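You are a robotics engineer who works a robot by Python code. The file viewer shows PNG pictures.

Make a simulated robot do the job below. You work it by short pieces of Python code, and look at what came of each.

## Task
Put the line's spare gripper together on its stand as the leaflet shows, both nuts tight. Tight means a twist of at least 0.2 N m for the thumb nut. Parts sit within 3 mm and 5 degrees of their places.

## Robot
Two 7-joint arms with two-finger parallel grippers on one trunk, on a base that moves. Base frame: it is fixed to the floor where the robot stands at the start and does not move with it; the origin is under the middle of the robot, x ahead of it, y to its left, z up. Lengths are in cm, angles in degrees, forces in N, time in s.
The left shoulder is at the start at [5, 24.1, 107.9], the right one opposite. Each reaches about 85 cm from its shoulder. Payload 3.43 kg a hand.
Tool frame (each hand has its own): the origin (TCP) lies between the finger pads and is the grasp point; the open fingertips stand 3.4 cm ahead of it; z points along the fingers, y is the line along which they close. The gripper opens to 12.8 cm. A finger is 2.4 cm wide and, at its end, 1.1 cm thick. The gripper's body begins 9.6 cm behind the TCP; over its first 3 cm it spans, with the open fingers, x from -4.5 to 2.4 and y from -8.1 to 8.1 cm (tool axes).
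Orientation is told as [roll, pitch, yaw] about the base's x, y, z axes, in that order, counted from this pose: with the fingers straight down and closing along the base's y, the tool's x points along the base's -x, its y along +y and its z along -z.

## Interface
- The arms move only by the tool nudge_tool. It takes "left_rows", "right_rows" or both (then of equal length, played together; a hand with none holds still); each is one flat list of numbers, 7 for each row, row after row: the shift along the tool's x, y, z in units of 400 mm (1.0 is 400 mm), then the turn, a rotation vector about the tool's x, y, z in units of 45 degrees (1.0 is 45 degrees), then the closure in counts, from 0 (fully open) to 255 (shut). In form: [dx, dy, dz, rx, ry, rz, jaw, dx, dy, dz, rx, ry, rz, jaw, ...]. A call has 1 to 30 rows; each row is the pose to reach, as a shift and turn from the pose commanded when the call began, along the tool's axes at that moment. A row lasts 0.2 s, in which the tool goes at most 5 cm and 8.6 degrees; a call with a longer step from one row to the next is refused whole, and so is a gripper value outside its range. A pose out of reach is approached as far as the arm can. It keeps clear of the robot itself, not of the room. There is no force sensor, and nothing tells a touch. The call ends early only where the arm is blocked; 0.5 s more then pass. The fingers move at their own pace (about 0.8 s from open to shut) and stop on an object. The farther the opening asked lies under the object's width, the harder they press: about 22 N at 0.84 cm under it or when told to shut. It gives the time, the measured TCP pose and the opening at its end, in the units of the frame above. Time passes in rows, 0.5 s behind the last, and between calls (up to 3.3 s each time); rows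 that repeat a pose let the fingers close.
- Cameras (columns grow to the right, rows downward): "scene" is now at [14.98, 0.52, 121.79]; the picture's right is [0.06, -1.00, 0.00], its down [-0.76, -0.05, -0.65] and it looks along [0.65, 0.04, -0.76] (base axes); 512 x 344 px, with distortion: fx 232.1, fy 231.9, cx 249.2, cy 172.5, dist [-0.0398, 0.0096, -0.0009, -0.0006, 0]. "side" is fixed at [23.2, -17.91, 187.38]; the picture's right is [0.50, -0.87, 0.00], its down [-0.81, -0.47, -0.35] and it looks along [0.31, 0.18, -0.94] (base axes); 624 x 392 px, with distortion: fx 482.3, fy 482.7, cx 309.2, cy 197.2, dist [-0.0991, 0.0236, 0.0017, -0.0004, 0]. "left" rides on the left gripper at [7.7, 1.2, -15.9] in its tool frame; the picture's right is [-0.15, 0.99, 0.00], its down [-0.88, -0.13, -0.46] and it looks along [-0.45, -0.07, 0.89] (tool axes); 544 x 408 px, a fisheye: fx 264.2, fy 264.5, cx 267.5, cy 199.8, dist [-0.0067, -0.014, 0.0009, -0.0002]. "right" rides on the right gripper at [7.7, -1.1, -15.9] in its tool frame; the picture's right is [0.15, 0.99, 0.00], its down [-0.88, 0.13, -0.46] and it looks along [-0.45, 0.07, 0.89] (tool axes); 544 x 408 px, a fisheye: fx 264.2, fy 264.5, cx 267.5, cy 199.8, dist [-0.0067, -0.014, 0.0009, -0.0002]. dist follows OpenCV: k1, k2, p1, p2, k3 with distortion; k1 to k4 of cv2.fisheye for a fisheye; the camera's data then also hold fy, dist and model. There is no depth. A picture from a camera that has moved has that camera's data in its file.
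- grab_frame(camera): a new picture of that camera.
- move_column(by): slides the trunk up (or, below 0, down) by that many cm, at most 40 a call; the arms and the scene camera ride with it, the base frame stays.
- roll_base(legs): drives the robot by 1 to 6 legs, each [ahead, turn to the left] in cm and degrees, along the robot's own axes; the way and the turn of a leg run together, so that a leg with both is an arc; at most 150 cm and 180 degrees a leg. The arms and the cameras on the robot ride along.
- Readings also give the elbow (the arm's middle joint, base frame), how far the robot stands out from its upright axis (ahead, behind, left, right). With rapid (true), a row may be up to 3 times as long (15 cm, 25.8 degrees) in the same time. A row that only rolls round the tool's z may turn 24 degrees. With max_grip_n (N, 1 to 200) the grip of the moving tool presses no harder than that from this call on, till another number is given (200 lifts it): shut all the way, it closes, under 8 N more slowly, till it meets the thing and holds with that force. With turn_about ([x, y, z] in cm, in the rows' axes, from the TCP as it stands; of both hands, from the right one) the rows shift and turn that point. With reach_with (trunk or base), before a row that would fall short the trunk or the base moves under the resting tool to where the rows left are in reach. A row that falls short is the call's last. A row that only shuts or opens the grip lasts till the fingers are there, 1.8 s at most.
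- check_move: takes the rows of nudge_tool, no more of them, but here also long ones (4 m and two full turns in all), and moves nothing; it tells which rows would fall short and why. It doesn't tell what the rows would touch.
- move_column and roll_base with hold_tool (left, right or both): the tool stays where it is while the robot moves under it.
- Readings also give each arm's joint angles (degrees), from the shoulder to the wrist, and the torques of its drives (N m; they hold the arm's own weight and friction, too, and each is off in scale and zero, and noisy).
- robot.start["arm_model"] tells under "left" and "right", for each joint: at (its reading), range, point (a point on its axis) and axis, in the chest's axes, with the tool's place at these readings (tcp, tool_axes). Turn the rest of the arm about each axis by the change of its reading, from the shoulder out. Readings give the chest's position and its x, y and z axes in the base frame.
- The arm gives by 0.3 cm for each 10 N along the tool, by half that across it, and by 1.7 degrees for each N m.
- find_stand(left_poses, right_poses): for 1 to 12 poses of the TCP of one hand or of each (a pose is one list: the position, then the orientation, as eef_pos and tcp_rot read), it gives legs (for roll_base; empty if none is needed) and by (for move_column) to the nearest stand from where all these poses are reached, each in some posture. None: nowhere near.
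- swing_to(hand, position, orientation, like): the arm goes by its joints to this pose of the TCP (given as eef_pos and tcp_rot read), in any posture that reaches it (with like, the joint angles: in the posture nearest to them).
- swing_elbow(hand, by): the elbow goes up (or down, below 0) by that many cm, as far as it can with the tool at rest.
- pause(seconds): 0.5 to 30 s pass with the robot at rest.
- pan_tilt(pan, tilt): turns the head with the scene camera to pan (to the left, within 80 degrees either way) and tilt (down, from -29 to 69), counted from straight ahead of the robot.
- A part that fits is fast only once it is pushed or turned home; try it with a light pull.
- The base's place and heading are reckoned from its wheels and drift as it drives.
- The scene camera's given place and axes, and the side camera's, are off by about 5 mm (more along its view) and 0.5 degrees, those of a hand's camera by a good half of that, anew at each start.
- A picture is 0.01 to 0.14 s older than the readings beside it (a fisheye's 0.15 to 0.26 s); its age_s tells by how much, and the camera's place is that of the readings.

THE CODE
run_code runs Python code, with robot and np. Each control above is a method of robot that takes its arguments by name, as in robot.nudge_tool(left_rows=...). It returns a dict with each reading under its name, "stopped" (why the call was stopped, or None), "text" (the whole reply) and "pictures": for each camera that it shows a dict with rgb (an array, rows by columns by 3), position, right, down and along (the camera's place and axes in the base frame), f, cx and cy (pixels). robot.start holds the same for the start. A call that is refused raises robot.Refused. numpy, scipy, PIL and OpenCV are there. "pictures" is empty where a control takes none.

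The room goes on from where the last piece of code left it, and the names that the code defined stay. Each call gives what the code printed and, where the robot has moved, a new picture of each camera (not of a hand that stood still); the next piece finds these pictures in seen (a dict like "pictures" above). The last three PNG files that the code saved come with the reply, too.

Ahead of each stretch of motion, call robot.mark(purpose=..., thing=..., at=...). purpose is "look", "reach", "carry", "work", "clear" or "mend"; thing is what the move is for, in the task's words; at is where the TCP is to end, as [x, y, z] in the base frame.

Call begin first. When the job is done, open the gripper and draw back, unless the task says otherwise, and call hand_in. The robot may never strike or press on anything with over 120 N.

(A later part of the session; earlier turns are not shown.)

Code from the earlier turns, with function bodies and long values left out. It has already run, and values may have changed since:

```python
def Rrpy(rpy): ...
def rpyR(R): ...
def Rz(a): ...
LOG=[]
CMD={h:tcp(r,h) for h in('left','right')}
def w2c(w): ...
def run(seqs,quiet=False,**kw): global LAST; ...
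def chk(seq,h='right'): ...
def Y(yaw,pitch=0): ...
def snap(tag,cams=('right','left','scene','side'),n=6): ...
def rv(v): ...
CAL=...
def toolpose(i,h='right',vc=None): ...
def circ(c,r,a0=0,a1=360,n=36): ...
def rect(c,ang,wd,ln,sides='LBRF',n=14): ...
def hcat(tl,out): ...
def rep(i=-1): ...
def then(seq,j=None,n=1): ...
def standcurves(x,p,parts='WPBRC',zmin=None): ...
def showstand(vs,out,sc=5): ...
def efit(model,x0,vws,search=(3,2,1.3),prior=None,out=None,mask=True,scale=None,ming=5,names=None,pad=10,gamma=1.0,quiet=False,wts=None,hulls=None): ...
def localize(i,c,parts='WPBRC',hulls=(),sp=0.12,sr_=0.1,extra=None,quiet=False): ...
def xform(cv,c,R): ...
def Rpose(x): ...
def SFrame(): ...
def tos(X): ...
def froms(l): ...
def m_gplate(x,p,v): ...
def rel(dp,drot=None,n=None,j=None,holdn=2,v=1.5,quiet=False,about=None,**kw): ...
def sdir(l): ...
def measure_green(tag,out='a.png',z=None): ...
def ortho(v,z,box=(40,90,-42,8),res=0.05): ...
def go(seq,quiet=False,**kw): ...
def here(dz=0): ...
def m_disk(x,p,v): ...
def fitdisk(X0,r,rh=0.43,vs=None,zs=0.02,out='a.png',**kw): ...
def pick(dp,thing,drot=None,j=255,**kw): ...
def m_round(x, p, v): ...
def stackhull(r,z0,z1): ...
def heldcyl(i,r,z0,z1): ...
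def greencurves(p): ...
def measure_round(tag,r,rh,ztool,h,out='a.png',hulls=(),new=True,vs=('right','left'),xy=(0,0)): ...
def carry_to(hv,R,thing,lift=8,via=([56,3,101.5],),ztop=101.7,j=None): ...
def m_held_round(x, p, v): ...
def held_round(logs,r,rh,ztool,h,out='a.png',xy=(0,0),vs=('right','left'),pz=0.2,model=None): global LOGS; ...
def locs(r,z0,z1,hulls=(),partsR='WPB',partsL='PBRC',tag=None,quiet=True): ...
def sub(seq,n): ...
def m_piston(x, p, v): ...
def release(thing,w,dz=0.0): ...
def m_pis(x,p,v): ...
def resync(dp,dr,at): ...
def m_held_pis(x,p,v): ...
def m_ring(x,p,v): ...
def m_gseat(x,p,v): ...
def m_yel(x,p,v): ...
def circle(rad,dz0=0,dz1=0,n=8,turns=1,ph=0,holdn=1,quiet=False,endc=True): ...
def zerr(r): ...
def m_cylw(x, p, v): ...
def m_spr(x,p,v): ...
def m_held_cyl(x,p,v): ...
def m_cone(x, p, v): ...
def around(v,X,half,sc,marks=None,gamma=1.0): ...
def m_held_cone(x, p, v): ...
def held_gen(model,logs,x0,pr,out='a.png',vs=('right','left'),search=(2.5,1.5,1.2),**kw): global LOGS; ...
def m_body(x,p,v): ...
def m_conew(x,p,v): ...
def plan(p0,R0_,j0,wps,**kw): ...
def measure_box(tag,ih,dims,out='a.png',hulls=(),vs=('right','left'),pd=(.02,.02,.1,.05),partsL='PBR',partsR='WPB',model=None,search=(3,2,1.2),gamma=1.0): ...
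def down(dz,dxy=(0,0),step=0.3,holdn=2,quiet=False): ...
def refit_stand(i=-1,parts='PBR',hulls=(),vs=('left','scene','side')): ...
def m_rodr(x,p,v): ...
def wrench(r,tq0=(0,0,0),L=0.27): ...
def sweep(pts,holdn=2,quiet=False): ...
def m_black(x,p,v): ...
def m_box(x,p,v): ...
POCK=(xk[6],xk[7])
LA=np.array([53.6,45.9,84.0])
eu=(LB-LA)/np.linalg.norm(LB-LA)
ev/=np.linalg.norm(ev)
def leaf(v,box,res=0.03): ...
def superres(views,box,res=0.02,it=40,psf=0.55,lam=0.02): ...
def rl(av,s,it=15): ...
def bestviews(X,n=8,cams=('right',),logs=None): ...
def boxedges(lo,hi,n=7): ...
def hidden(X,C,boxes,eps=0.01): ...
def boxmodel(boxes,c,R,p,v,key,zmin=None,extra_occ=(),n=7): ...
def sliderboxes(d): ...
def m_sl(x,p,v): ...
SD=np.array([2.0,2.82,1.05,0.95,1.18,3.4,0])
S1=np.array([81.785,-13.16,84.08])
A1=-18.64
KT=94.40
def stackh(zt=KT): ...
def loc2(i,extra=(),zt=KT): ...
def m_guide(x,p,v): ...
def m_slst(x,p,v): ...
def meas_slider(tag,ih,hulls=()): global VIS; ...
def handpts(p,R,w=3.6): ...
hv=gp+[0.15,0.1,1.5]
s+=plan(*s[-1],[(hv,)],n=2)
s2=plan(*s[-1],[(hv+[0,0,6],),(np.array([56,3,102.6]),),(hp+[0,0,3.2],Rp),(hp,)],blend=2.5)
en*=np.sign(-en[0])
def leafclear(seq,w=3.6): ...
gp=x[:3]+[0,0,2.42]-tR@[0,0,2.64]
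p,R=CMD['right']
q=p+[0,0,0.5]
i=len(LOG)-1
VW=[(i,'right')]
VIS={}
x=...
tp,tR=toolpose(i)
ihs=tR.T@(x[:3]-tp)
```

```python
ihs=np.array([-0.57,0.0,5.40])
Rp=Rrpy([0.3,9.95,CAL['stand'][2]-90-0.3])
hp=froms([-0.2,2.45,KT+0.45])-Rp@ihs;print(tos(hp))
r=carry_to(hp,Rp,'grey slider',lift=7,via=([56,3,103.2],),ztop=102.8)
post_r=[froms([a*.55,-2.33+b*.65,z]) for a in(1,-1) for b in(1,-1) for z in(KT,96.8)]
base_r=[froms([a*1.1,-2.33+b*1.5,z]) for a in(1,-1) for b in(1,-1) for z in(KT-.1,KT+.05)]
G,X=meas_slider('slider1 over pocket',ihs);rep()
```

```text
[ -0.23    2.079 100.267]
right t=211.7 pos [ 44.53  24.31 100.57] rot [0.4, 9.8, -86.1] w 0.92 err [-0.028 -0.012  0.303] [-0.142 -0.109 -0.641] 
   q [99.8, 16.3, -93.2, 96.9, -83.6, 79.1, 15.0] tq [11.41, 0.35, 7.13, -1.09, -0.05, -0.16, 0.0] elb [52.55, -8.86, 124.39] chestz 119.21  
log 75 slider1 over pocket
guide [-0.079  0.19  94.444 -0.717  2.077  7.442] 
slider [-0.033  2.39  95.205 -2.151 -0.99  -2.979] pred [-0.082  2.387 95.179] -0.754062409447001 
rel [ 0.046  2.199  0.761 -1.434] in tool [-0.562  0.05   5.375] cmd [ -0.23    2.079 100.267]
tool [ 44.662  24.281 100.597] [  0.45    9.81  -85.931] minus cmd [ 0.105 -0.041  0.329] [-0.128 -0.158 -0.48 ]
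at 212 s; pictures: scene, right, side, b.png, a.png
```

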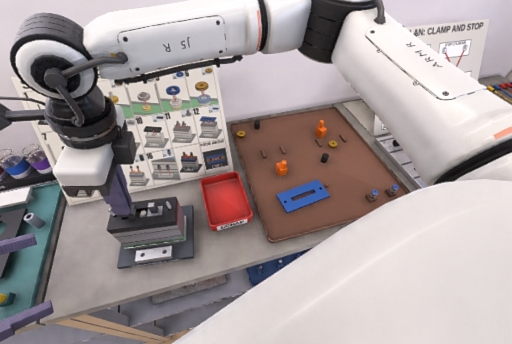

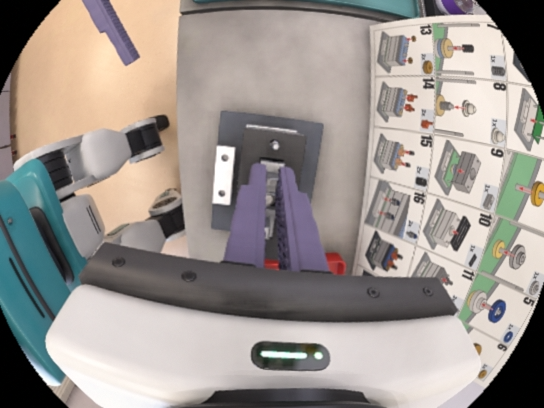

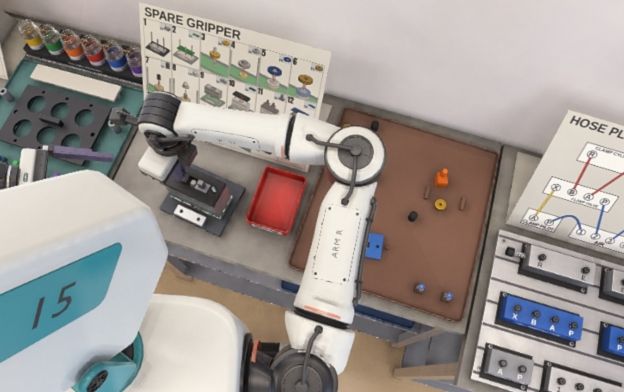

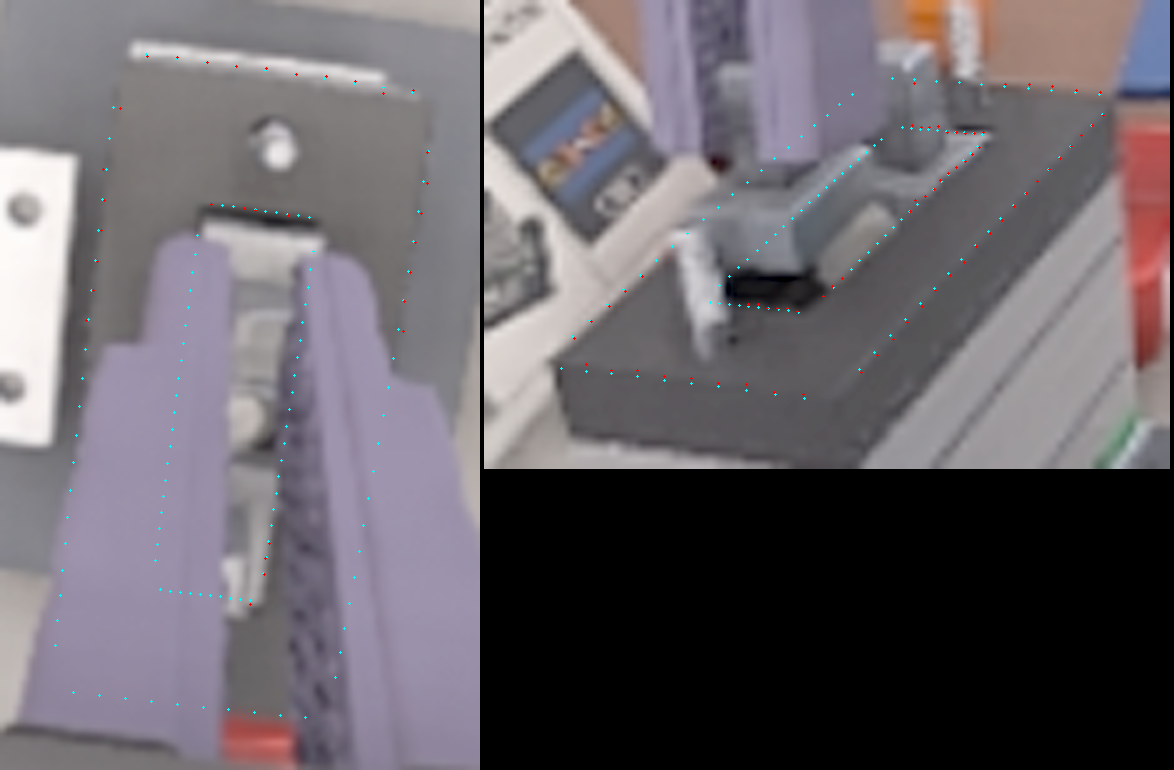

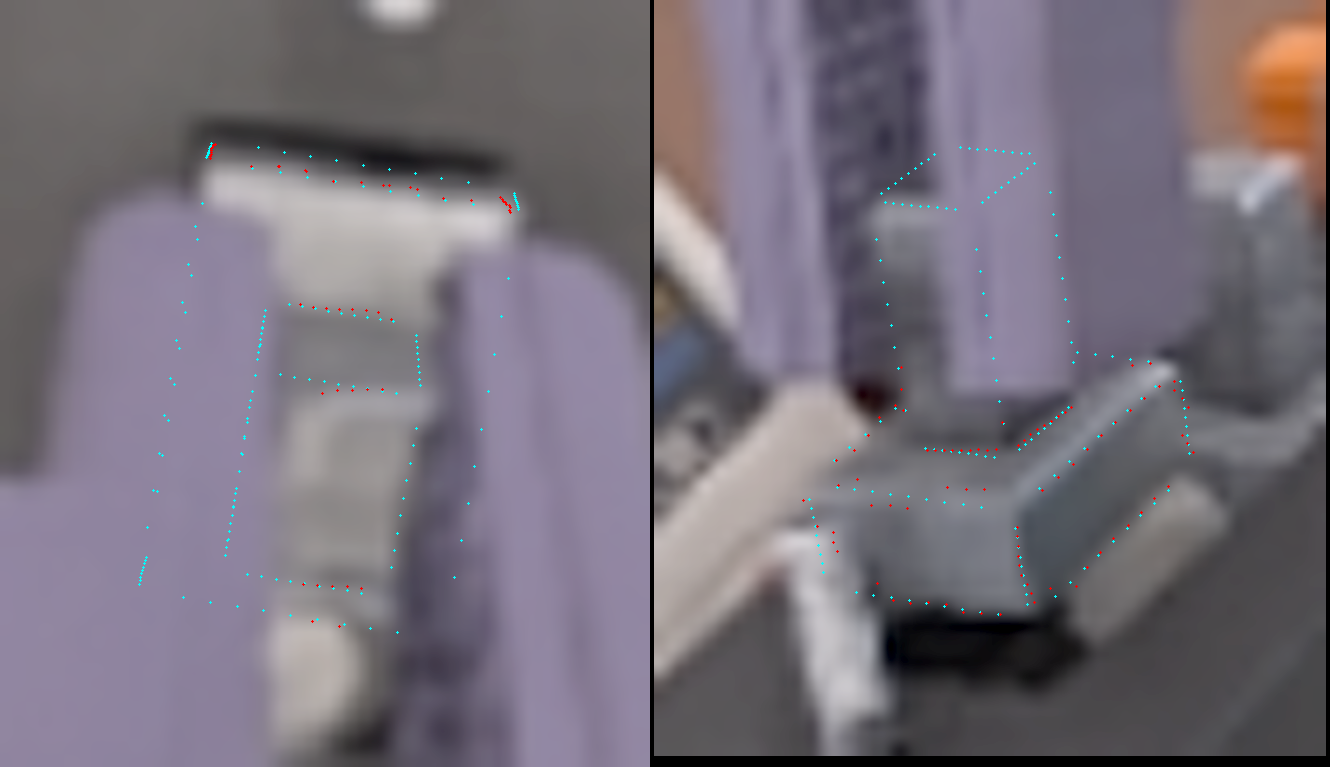

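```python
def meas_slider(tag,ih,hulls=()):
    global VIS
    if tag: snap(tag)
    i=len(LOG)-1;tp,tR=toolpose(i);c=tp+tR@ih
    hs=[[c+sdir([a*1.05,b*1.45,z]) for a in(1,-1) for b in(1,-1) for z in(0,1.1)]]
    loc2(i,hs);tp,tR=toolpose(i);c=tos(tp+tR@ih)
    rods=[[froms([a*.33,s*5.18+b*.33,z]) for a in(1,-1) for b in(1,-1) for z in(KT,96.7)] for s in(1,-1)]+[stackhull(0.7,93.6,94.3)]
    G=efit(m_guide,[-0.02,0,KT,-0.4,2.14,7.76],[(i,'right'),(i,'left')],prior=[.1,.1,.03,.3,.01,.01],hulls=hs+rods+list(hulls),out='b.png',gamma=0.6,ming=2.5,quiet=True,search=(1.5,1.2))
    VIS={};a=rpyR(tR)[2]+90-CAL['stand'][2]
    X=efit(m_slst,[*c,a,0,0],[(i,'right'),(i,'left')],prior=[.1,.2,.2,.15,.3,.1],out='a.png',gamma=0.7,quiet=True,search=(2,1.5,1.2),hulls=rods)
    print('guide',G,'\nslider',X,'pred',c,a,'\nrel',X[:4]-G[:4],'in tool',tR.T@(froms(X[:3])-tp),'cmd',tos(LOG[i]['cmd'][0]));return G,X
r=rel(sdir([0.02,-0.05,-0.55]),drot=[0,0,0.3],n=2)
G,X=meas_slider('slider1 at pocket',ihs,hulls=[post_r,base_r])
```

```text
right t=212.6 pos [44.63 24.32 99.96] rot [0.5, 9.8, -85.6] w 0.92 err [0.048 0.046 0.243] [-0.134 -0.208 -0.458] 
   q [99.3, 16.3, -93.5, 97.0, -84.2, 78.6, 14.6] tq [11.35, 0.4, 7.24, -0.94, -0.04, -0.22, 0.02] elb [51.93, -8.64, 123.85] chestz 119.21  
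log 76 slider1 at pocket
guide [-0.03   0.017 94.387 -0.656  2.14   7.76 ] 
slider [-0.018  2.428 94.562 -0.357  0.156 -0.012] pred [-0.062  2.392 94.591] -0.29098625202716644 
rel [0.012 2.411 0.174 0.299] in tool [-0.54   0.043  5.435] cmd [-0.21   2.029 99.717]
at 213 s; pictures: scene, right, side, b.png, a.png
```

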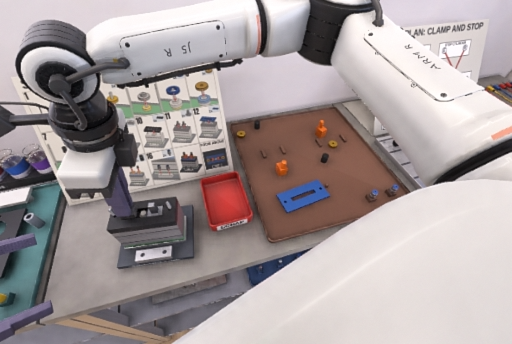

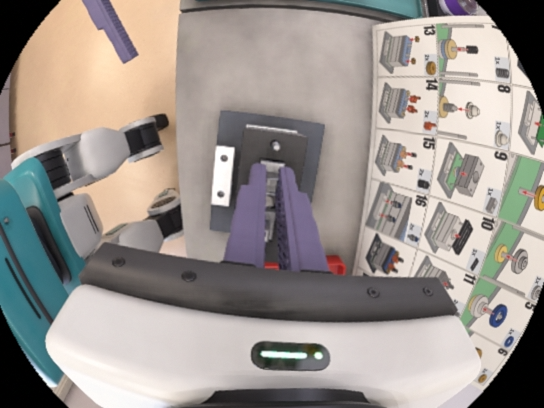

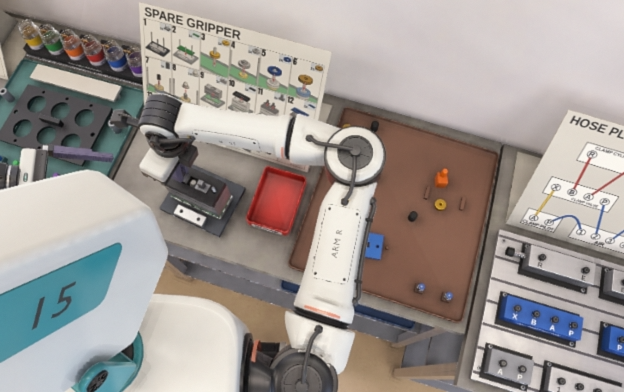

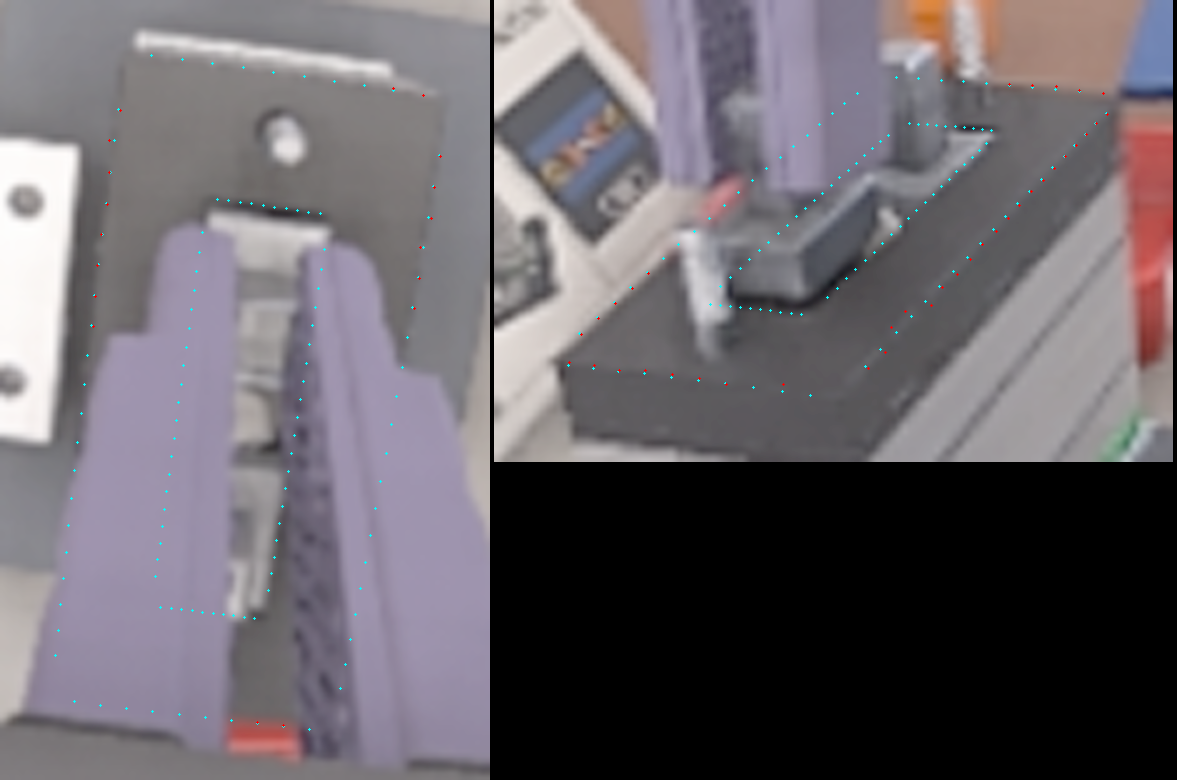

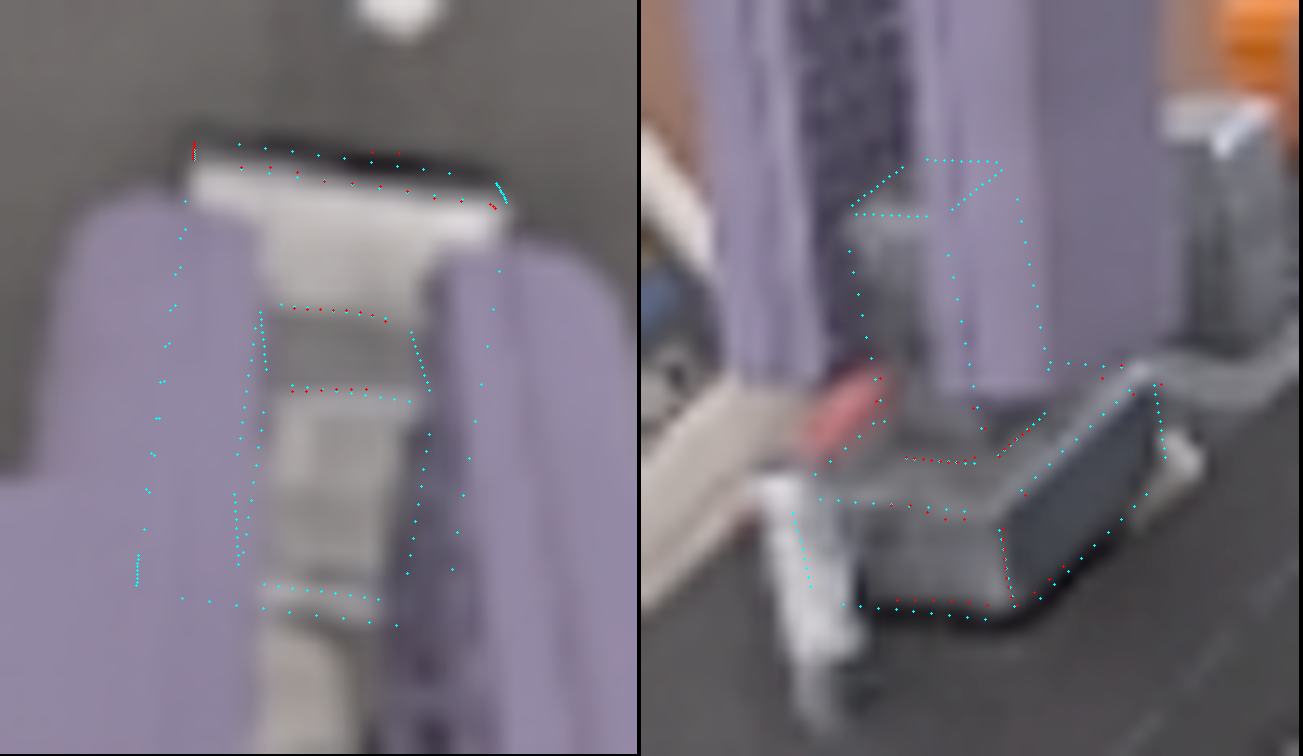

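```python
r=down(0.6,dxy=(0.01,-0.1),step=0.2);e=zerr(r);print(e)
if e<0.45:
    r=down(0.8,step=0.27);print(zerr(r))
G,X=meas_slider('slider1 in pocket',ihs,hulls=[post_r,base_r])
```

```text
right t=213.9 pos [44.68 24.18 99.47] rot [0.5, 9.8, -85.6] w 0.92 err [0.08  0.005 0.353] [-0.134 -0.208 -0.458] 
   q [98.7, 16.6, -93.9, 97.2, -84.8, 78.2, 14.5] tq [11.54, 0.22, 7.31, -1.14, -0.02, -0.26, 0.0] elb [52.46, -8.77, 123.57] chestz 119.21  
0.3528052077866448
right t=215.0 pos [44.77 24.22 98.75] rot [0.3, 9.9, -85.4] w 0.92 err [0.17  0.045 0.433] [-0.05  -0.004 -0.223] 
   q [98.0, 16.6, -94.4, 97.2, -85.4, 77.5, 14.4] tq [10.79, 0.42, 6.26, -1.06, -0.19, -0.19, 0.03] elb [52.77, -9.01, 123.27] chestz 119.21  
0.4328052077866431
log 77 slider1 in pocket
guide [ 0.005  0.014 94.393 -1.005  2.14   7.76 ] 
slider [ 0.117  2.289 93.254 -0.315 -0.051 -0.014] pred [ 0.072  2.27  93.324] -0.28641234494553114 
rel [ 0.111  2.275 -1.139  0.691] in tool [-0.563  0.044  5.473] cmd [-0.2    1.929 98.317]
at 215 s; pictures: scene, right, side, b.png, a.png
```

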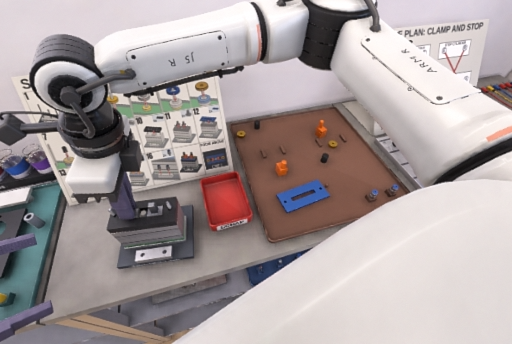

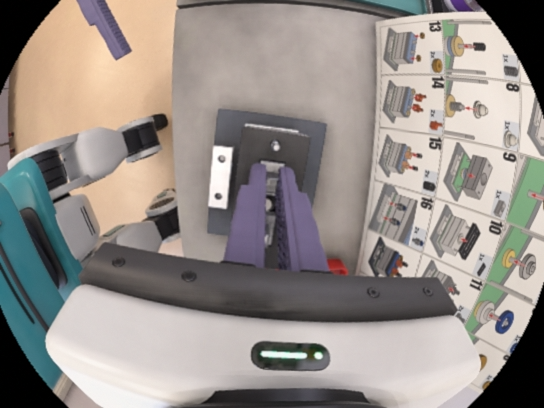

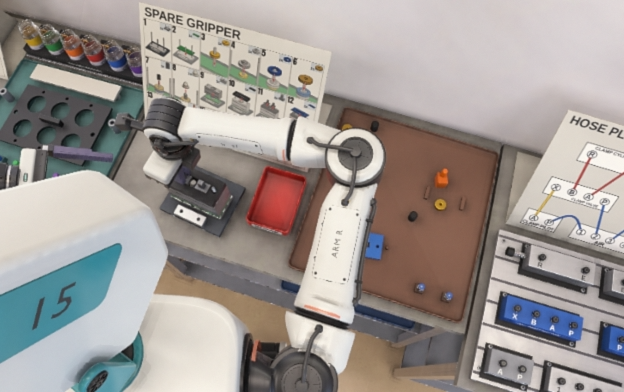

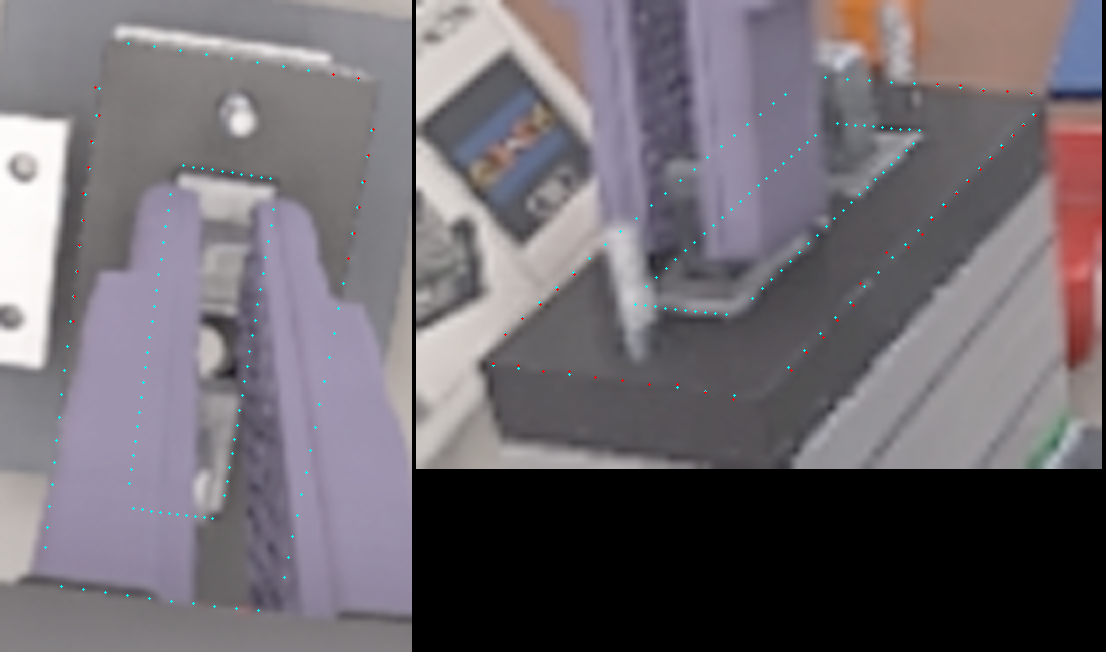

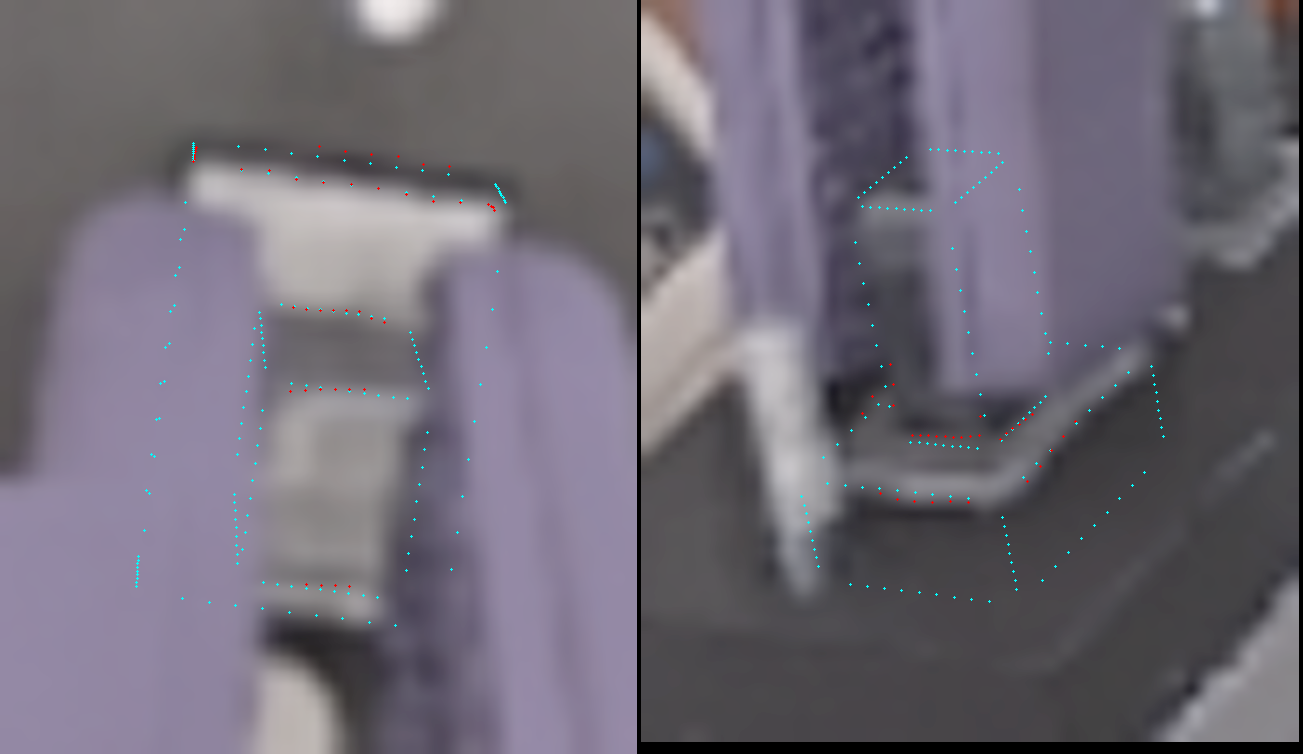

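```python
Xb=np.array([52.9,-12.46,84.6]);bv=bestviews(Xb,8);print(bv)
for i in (2,3,11,12,18,19,24,25,30,31,45,46,58,59): print(i,LOG[i]['tag'],toolpose(i)[0],LOG[i]['r']['right_eef_pos'],LOG[i]['r']['right_gripper_width'])
hcat([around(v[1:],Xb,75,3) for v in bv[:3]],'a.png');hcat([around(v[1:],Xb,75,3) for v in bv[3:6]],'b.png')
hcat([around((74,'scene'),Xb,36,7),around((74,'side'),Xb,36,7),around((74,'left'),Xb,24,10)],'c.png')
```

```text
[(22.9, 19, 'right'), (23.7, 31, 'right'), (24.0, 18, 'right'), (25.2, 5, 'right'), (25.4, 30, 'right'), (26.8, 3, 'right'), (27.0, 12, 'right'), (27.8, 36, 'right')]
2 hover green [68.651 -6.3   98.071] [68.7, -6.3, 98.04] 8.51
3 at green rest [68.381 -7.109 88.405] [68.38, -7.26, 88.47] 7.18
11 over yellow [ 70.326 -16.963  89.382] [70.31, -16.94, 89.5] 4.3
12 yellow gripped [ 70.238 -17.172  87.838] [70.24, -17.29, 87.88] 2.86
18 over piston [ 46.415 -15.47   90.088] [46.34, -15.48, 90.16] 3.36
19 piston gripped [ 46.302 -15.732  88.714] [46.29, -15.77, 88.78] 1.86
24 over ring [ 69.159 -32.054  89.615] [69.14, -32.12, 89.72] 5.08
25 ring gripped [ 69.152 -32.43   87.793] [69.2, -32.44, 87.87] 3.76
30 over gold [58.335 -4.036 89.493] [58.37, -4.07, 89.5] 5.07
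31 gold gripped [58.311 -4.527 87.802] [58.28, -4.57, 87.87] 3.84
45 over body [ 82.385 -23.523  94.341] [82.41, -23.61, 94.35] 7.39
46 body gripped [ 82.342 -23.883  90.745] [82.36, -23.96, 90.77] 5.59
58 over black [ 60.067 -30.98   89.847] [60.07, -31.0, 89.91] 6.99
59 black gripped [ 60.365 -31.265  88.023] [60.32, -31.34, 88.09] 5.57
at 215 s; pictures: a.png, b.png, c.png
```

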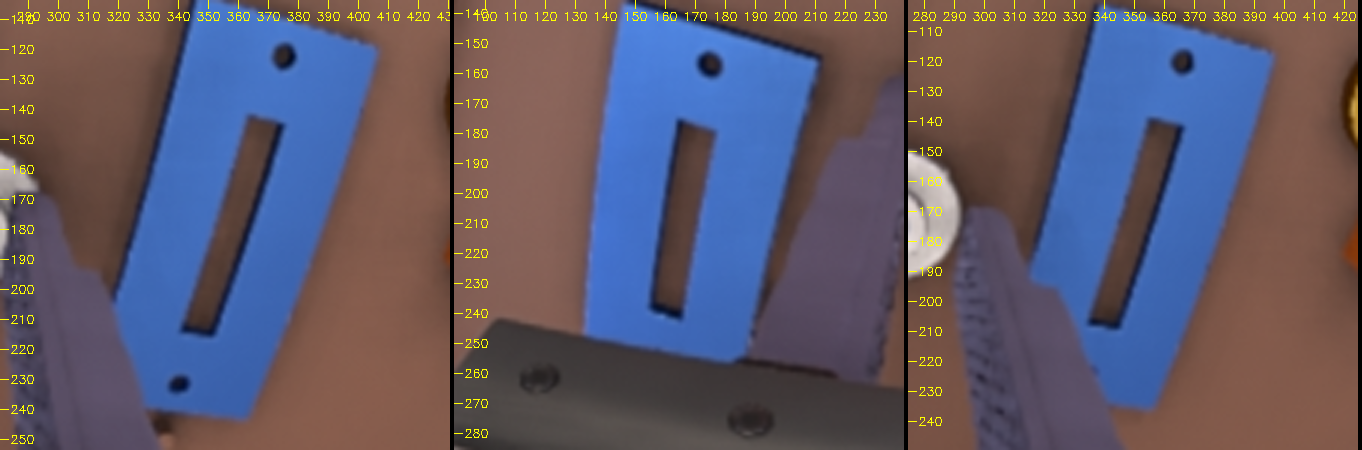

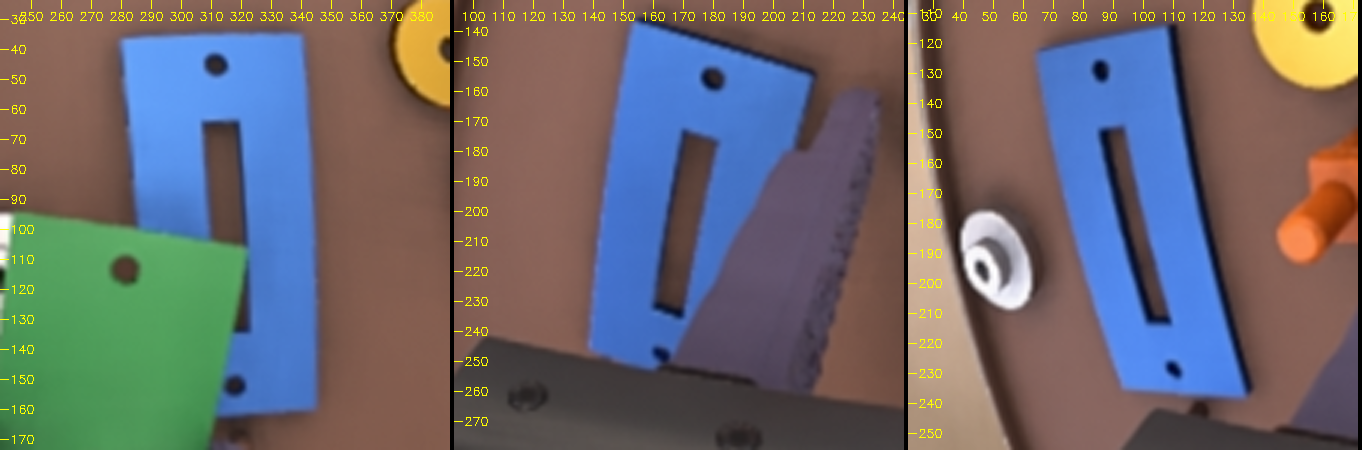

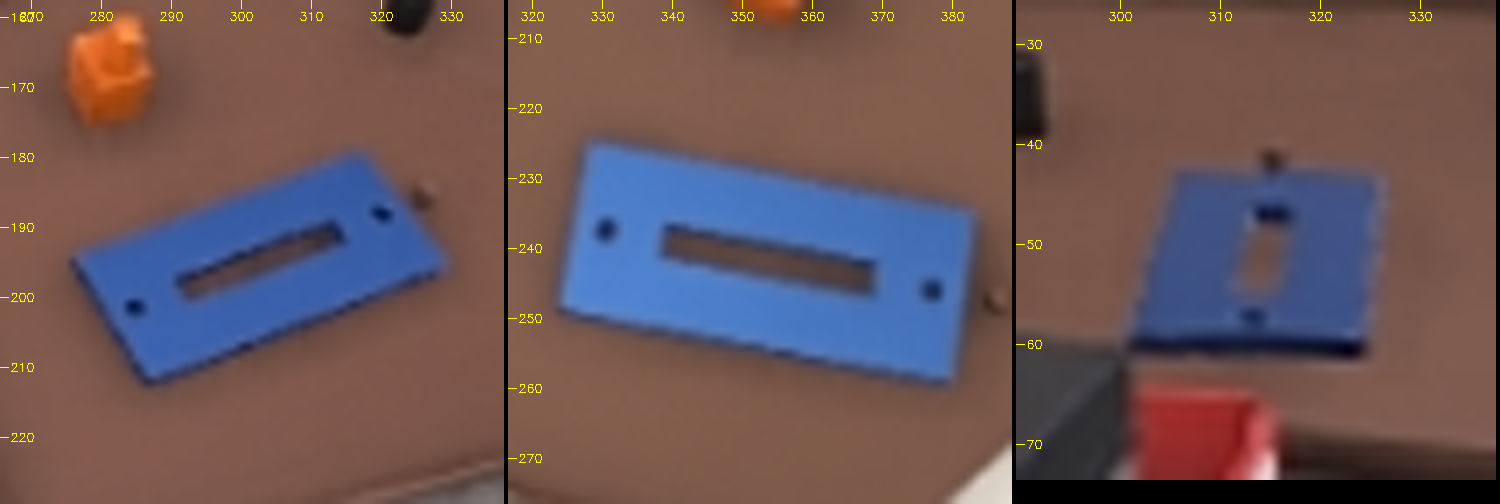

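```python
def m_blue(x,p,v):
    return xform(rect([0,0,0],0,x[4],x[5],'LBRF',n=16)+rect([0,0,0],0,x[6],x[7],'LBRF',n=12)+[circ([0,s*5.19,0],0.35,n=14) for s in(1,-1)],np.array(x[:3]),Rz(x[3]))
xb=efit(m_blue,[52.89,-12.46,84.62,18.5,5.57,12.37,1.1,6.7],[(19,'right'),(18,'right'),(3,'right'),(30,'right')],prior=[.5,.5,.2,2,.2,.2,.2,.2],out='a.png',search=(3,2,1.2))
hv=np.array([xb[0],xb[1],89.1]);Rg=Y(xb[3]-90)
p0,R0c=CMD['right'];p1=p0+sdir([-0.07,0.07,0.1])
s=plan(p1,R0c,w2c(3.2),[(np.array([p1[0],p1[1]-0.3,102.5]),),(np.array([49,10,102]),None,w2c(3.2)),(hv+[0,0.8,6],Rg,w2c(7.6)),(hv+[0,0,0.7],)],blend=2.5)
s+=plan(*s[-1],[(hv,)],n=2)
Rp=Y(CAL['stand'][2]-90);hp=froms([0,0,100.8])
s2=plan(*s[-1],[(hv+[0,0,7],),(np.array([52,3,102.6]),),(hp+[0,0,2],Rp),(hp,)],blend=2.5)
print(len(s),len(s2));c=chk(sub(s,15)+sub(s2,15))
assert 'every row' in c['text']
run({'right':[(p1,R0c,255)]*2},quiet=True)
release('grey slider',3.2)
robot.mark(purpose="reach",thing="blue cover plate",at=list(hv))
r=go(then(s,n=2))
snap('over blue');i=len(LOG)-1
x=efit(m_blue,xb,[(i,'right')],prior=[.5,.5,.02,2,.03,.03,.03,.03],out='b.png',search=(4,2.5,1.2))
tp,tR=toolpose(i);print('in tool',tR.T@(x[:3]-tp),'minus tcp',x[:3]-tp,rpyR(tR),x[3]-90);rep()
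```

```text
[ 52.952 -12.454  84.736  18.403   5.548  12.304   1.151   6.79 ] +- [0.004 0.006 0.006 0.058 0.011 0.019 0.009 0.02 ] rms px 0.36 n 395
17 15
30 rows: every row is in reach
right t=220.2 pos [ 53.   -12.52  89.31] rot [0.3, 0.1, -72.1] w 7.65 err [ 0.048 -0.066  0.21 ] [ 0.188 -0.254 -0.504] 
   q [88.7, 81.2, -101.6, 126.8, -98.2, 79.7, -33.1] tq [5.54, -0.27, 5.81, 0.39, -0.01, -0.02, 0.03] elb [43.08, -40.44, 118.57] chestz 119.2  
log 78 over blue
 [ 52.905 -12.439  84.569  18.325   5.546  12.337   1.176   6.806] +- [0.007 0.012 0.034 0.066 0.013 0.026 0.013 0.022] rms px 0.18 n 120
in tool [ 0.051 -0.024  4.704] minus tcp [-0.021  0.045 -4.704] [  0.221  -0.015 -72.102] -71.67529749393044
tool [ 52.925 -12.485  89.272] [  0.221  -0.015 -72.102] minus cmd [-0.026 -0.031  0.172] [ 0.055 -0.215 -0.505]
at 220 s; pictures: scene, right, side, a.png, b.png
```

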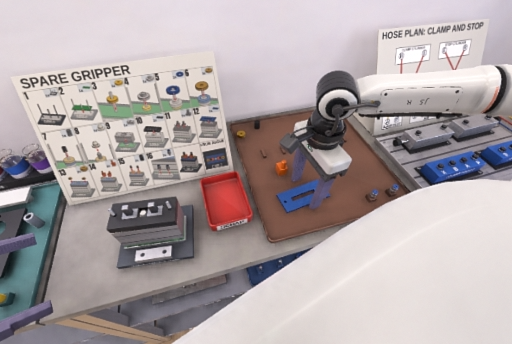

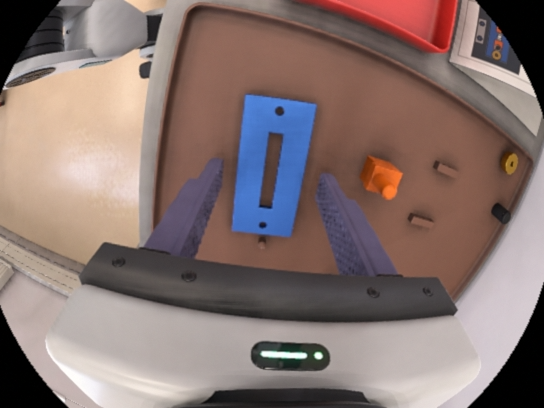

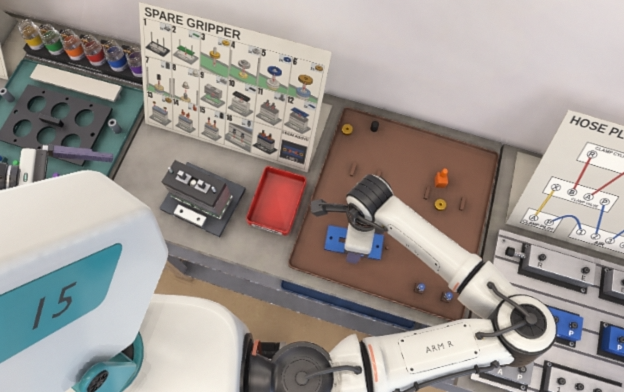

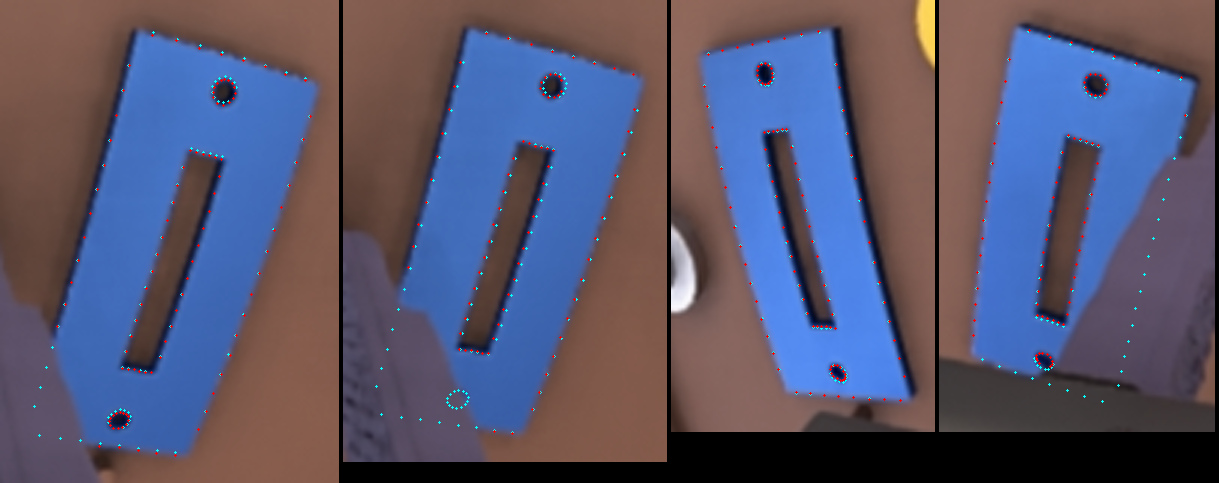

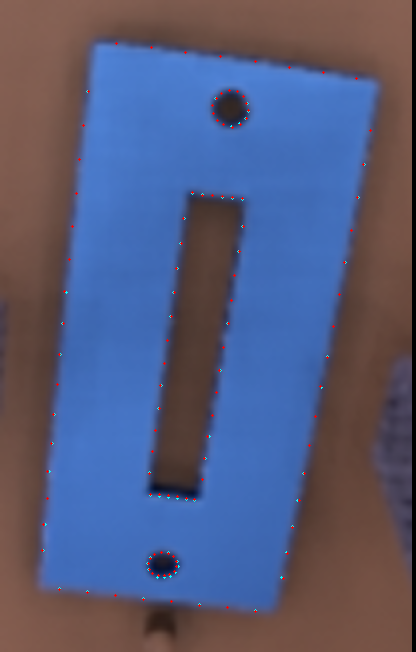

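```python
r=pick(np.array([-0.02,0.04,-1.53]),'blue cover plate',drot=[-0.05,0.15,0.35])
snap('blue gripped');i=len(LOG)-1
x=efit(m_blue,[*x[:4],5.56,12.36,1.17,6.8],[(i,'right')],prior=[.5,.5,.2,2,.005,.01,.03,.03],out='b.png',search=(3,2,1.2))
tp,tR=toolpose(i);ihb=tR.T@(x[:3]-tp);print('in tool',ihb,rpyR(tR),x[3]-90);rep()
hcat([around((i,'left'),x[:3],24,14),around((i,'scene'),x[:3],36,9)],'a.png')
```

```text
right t=222.4 pos [ 52.86 -12.64  87.84] rot [0.1, 0.0, -71.5] w 5.55 err [-0.072 -0.226  0.27 ] [ 0.082 -0.245 -0.253] 
   q [86.6, 80.4, -102.6, 126.0, -100.1, 77.4, -33.3] tq [5.48, 0.45, 5.8, 0.47, 0.05, 0.06, 0.02] elb [43.47, -40.27, 118.34] chestz 119.2  
log 79 blue gripped
 [ 52.881 -12.588  84.632  18.431   5.559  12.358   1.172   6.808] +- [0.006 0.008 0.024 0.071 0.005 0.01  0.012 0.019] rms px 0.22 n 111
in tool [-0.018  0.006  3.13 ] [  0.123  -0.022 -71.442] -71.5690454237729
tool [ 52.863 -12.574  87.762] [  0.123  -0.022 -71.442] minus cmd [-0.069 -0.161  0.192] [ 0.069 -0.273 -0.195]
at 222 s; pictures: scene, right, side, b.png, a.png
```

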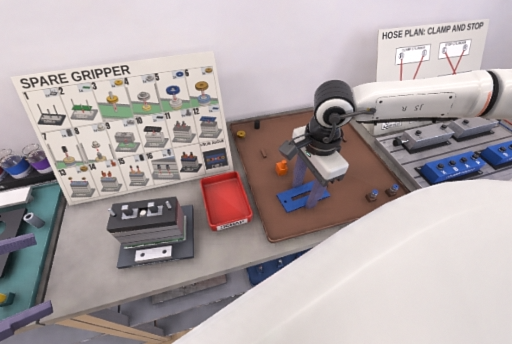

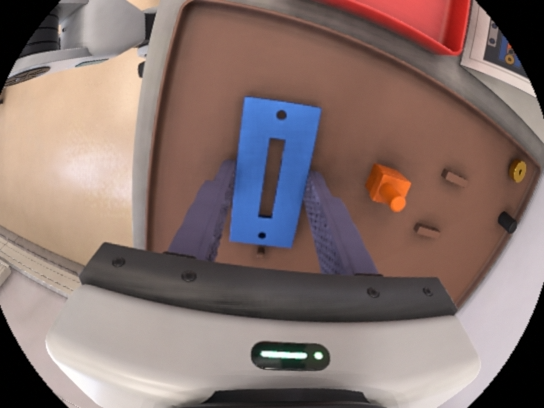

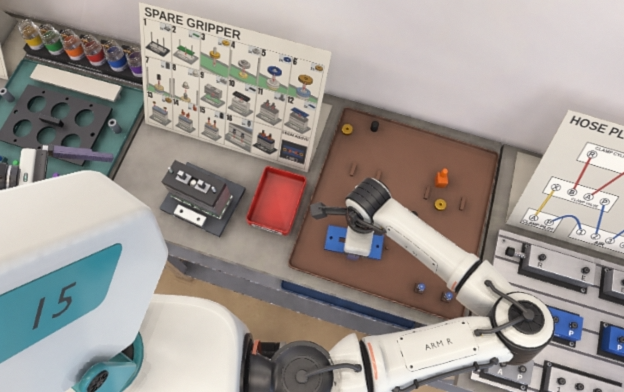

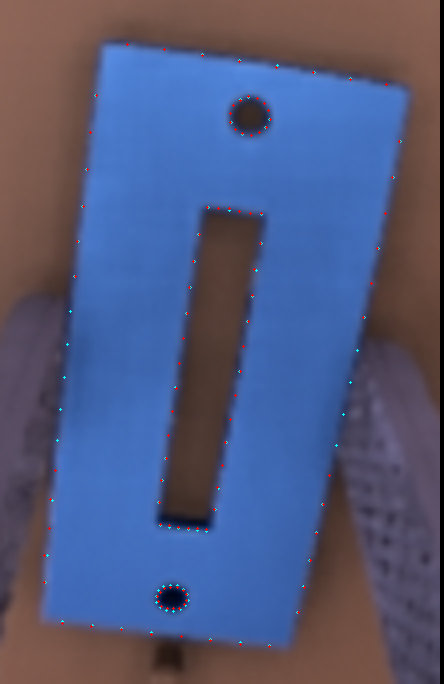

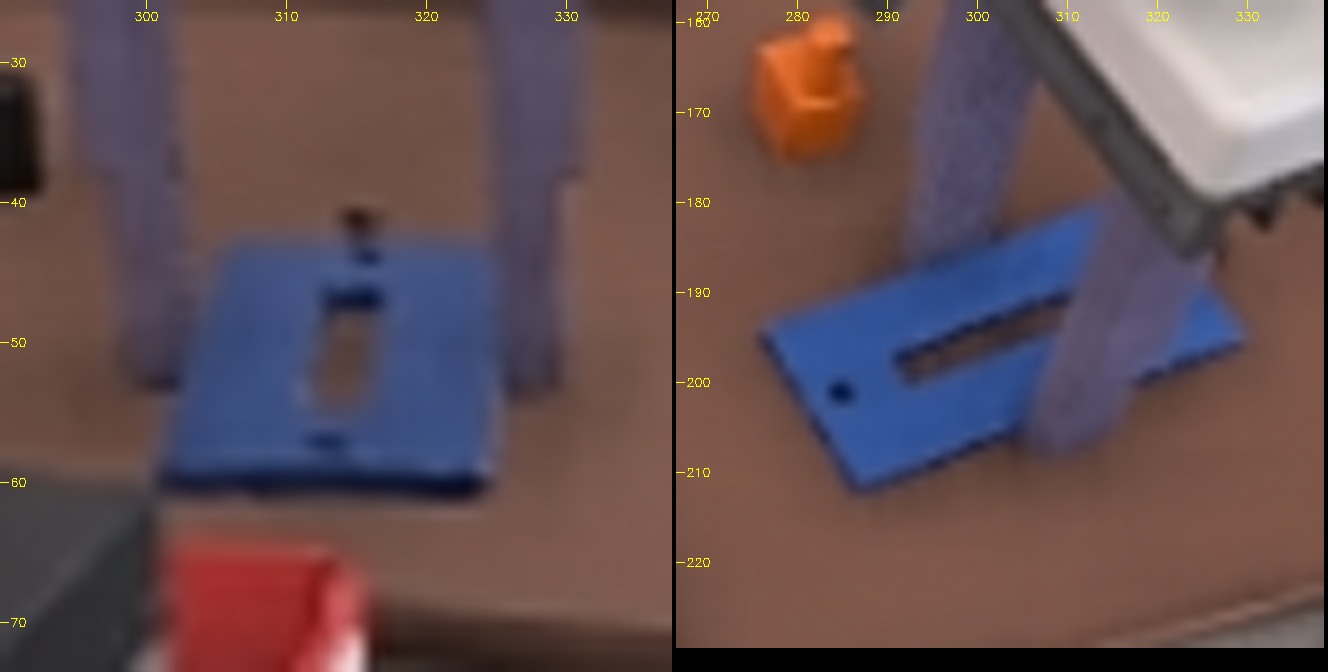

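```python
Rp=Rrpy([0.3,-0.1,CAL['stand'][2]-90+0.3]);hp=froms([-0.15,0.05,100.75])
r=carry_to(hp,Rp,'blue cover plate',lift=8,via=([51,1,102.3],),ztop=102.0)
POCK0=POCK;POCK=(1.17,6.8);BD=[5.56,12.36,0.52,0];SH2=stackh()
X=measure_box('blue over rods',ihb,BD,hulls=SH2,partsR='PB',partsL='PB',gamma=0.8,pd=(.01,.01,.05,.05))
```

```text
right t=226.3 pos [ 44.85  22.25 101.16] rot [0.4, -0.1, -84.8] w 5.55 err [ 0.042 -0.057  0.41 ] [ 0.009 -0.1    0.077] 
   q [101.7, 12.6, -94.3, 91.8, -79.0, 88.2, 12.0] tq [11.69, 0.36, 6.94, -1.2, 0.01, 0.07, 0.02] elb [51.5, -6.66, 125.39] chestz 119.22  
log 80 blue over rods
bottom centre [ 0.062  0.046 97.407] ang,rx,ry [ 0.318 -0.112  0.052] dims [ 5.557 12.364  0.54   0.   ] | top in tool [0.004 0.01  3.115] tool [  0.028   0.051 101.062] [  0.445  -0.155 -84.829] cmd [ -0.15   0.05 100.75]
at 226 s; pictures: scene, right, side, a.png
```

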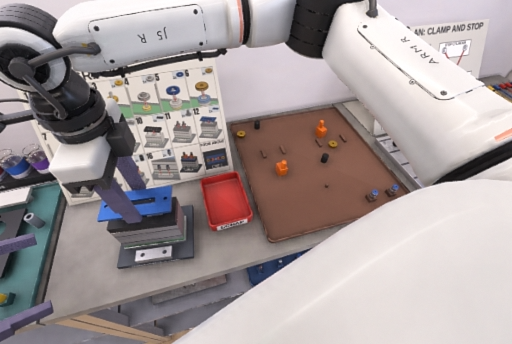

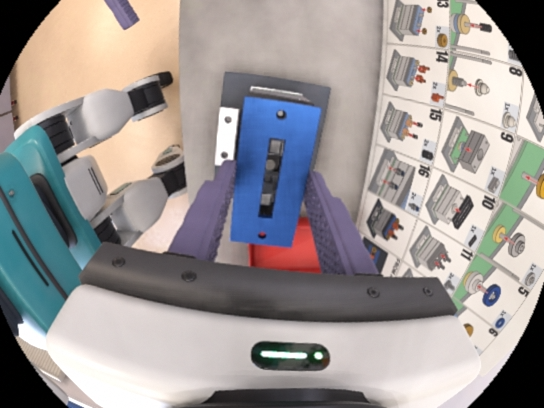

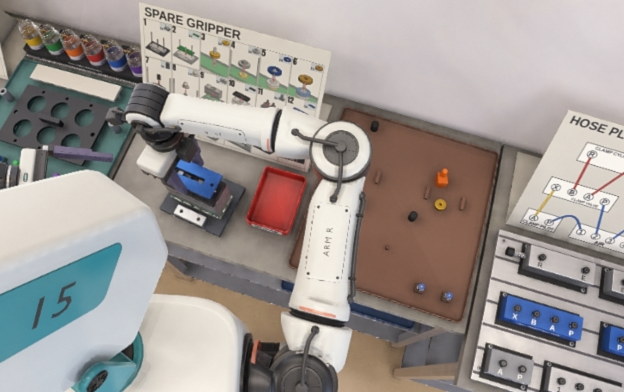

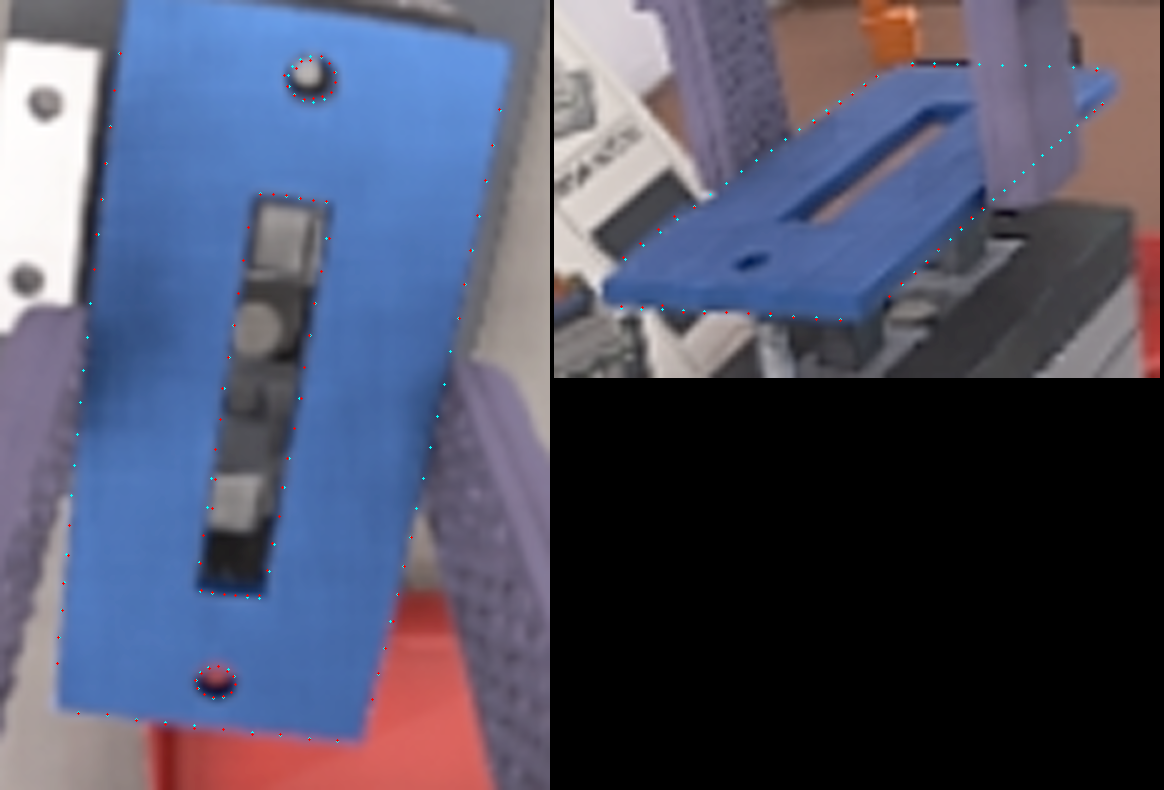

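```python
ihb=np.array([0.0,0.01,3.12]);BD=[5.56,12.36,0.54,0]
r=rel(sdir([-0.06,-0.05,-0.55]),drot=[0,0,-0.3],about=here(-3.6),n=2)
X=measure_box('blue at tips',ihb,BD,hulls=SH2,partsR='PB',partsL='PB',gamma=0.8,pd=(.01,.01,.02,.05))
```

```text
right t=227.2 pos [ 44.81  22.3  100.55] rot [0.5, -0.1, -85.4] w 5.55 err [0.057 0.048 0.35 ] [ 0.016 -0.199 -0.223] 
   q [101.3, 12.7, -94.7, 92.4, -79.5, 87.6, 12.9] tq [11.32, 0.46, 6.74, -1.4, -0.05, -0.04, -0.01] elb [52.01, -7.32, 124.73] chestz 119.22  
log 81 blue at tips
bottom centre [-0.097 -0.069 96.886] ang,rx,ry [-0.215 -0.318  0.078] dims [ 5.558 12.362  0.537  0.   ] | top in tool [-0.022  0.016  3.172] tool [ -0.135  -0.037 100.595] [  0.412  -0.137 -85.345] cmd [ -0.21   0.   100.2 ]
at 227 s; pictures: scene, right, side, a.png
```

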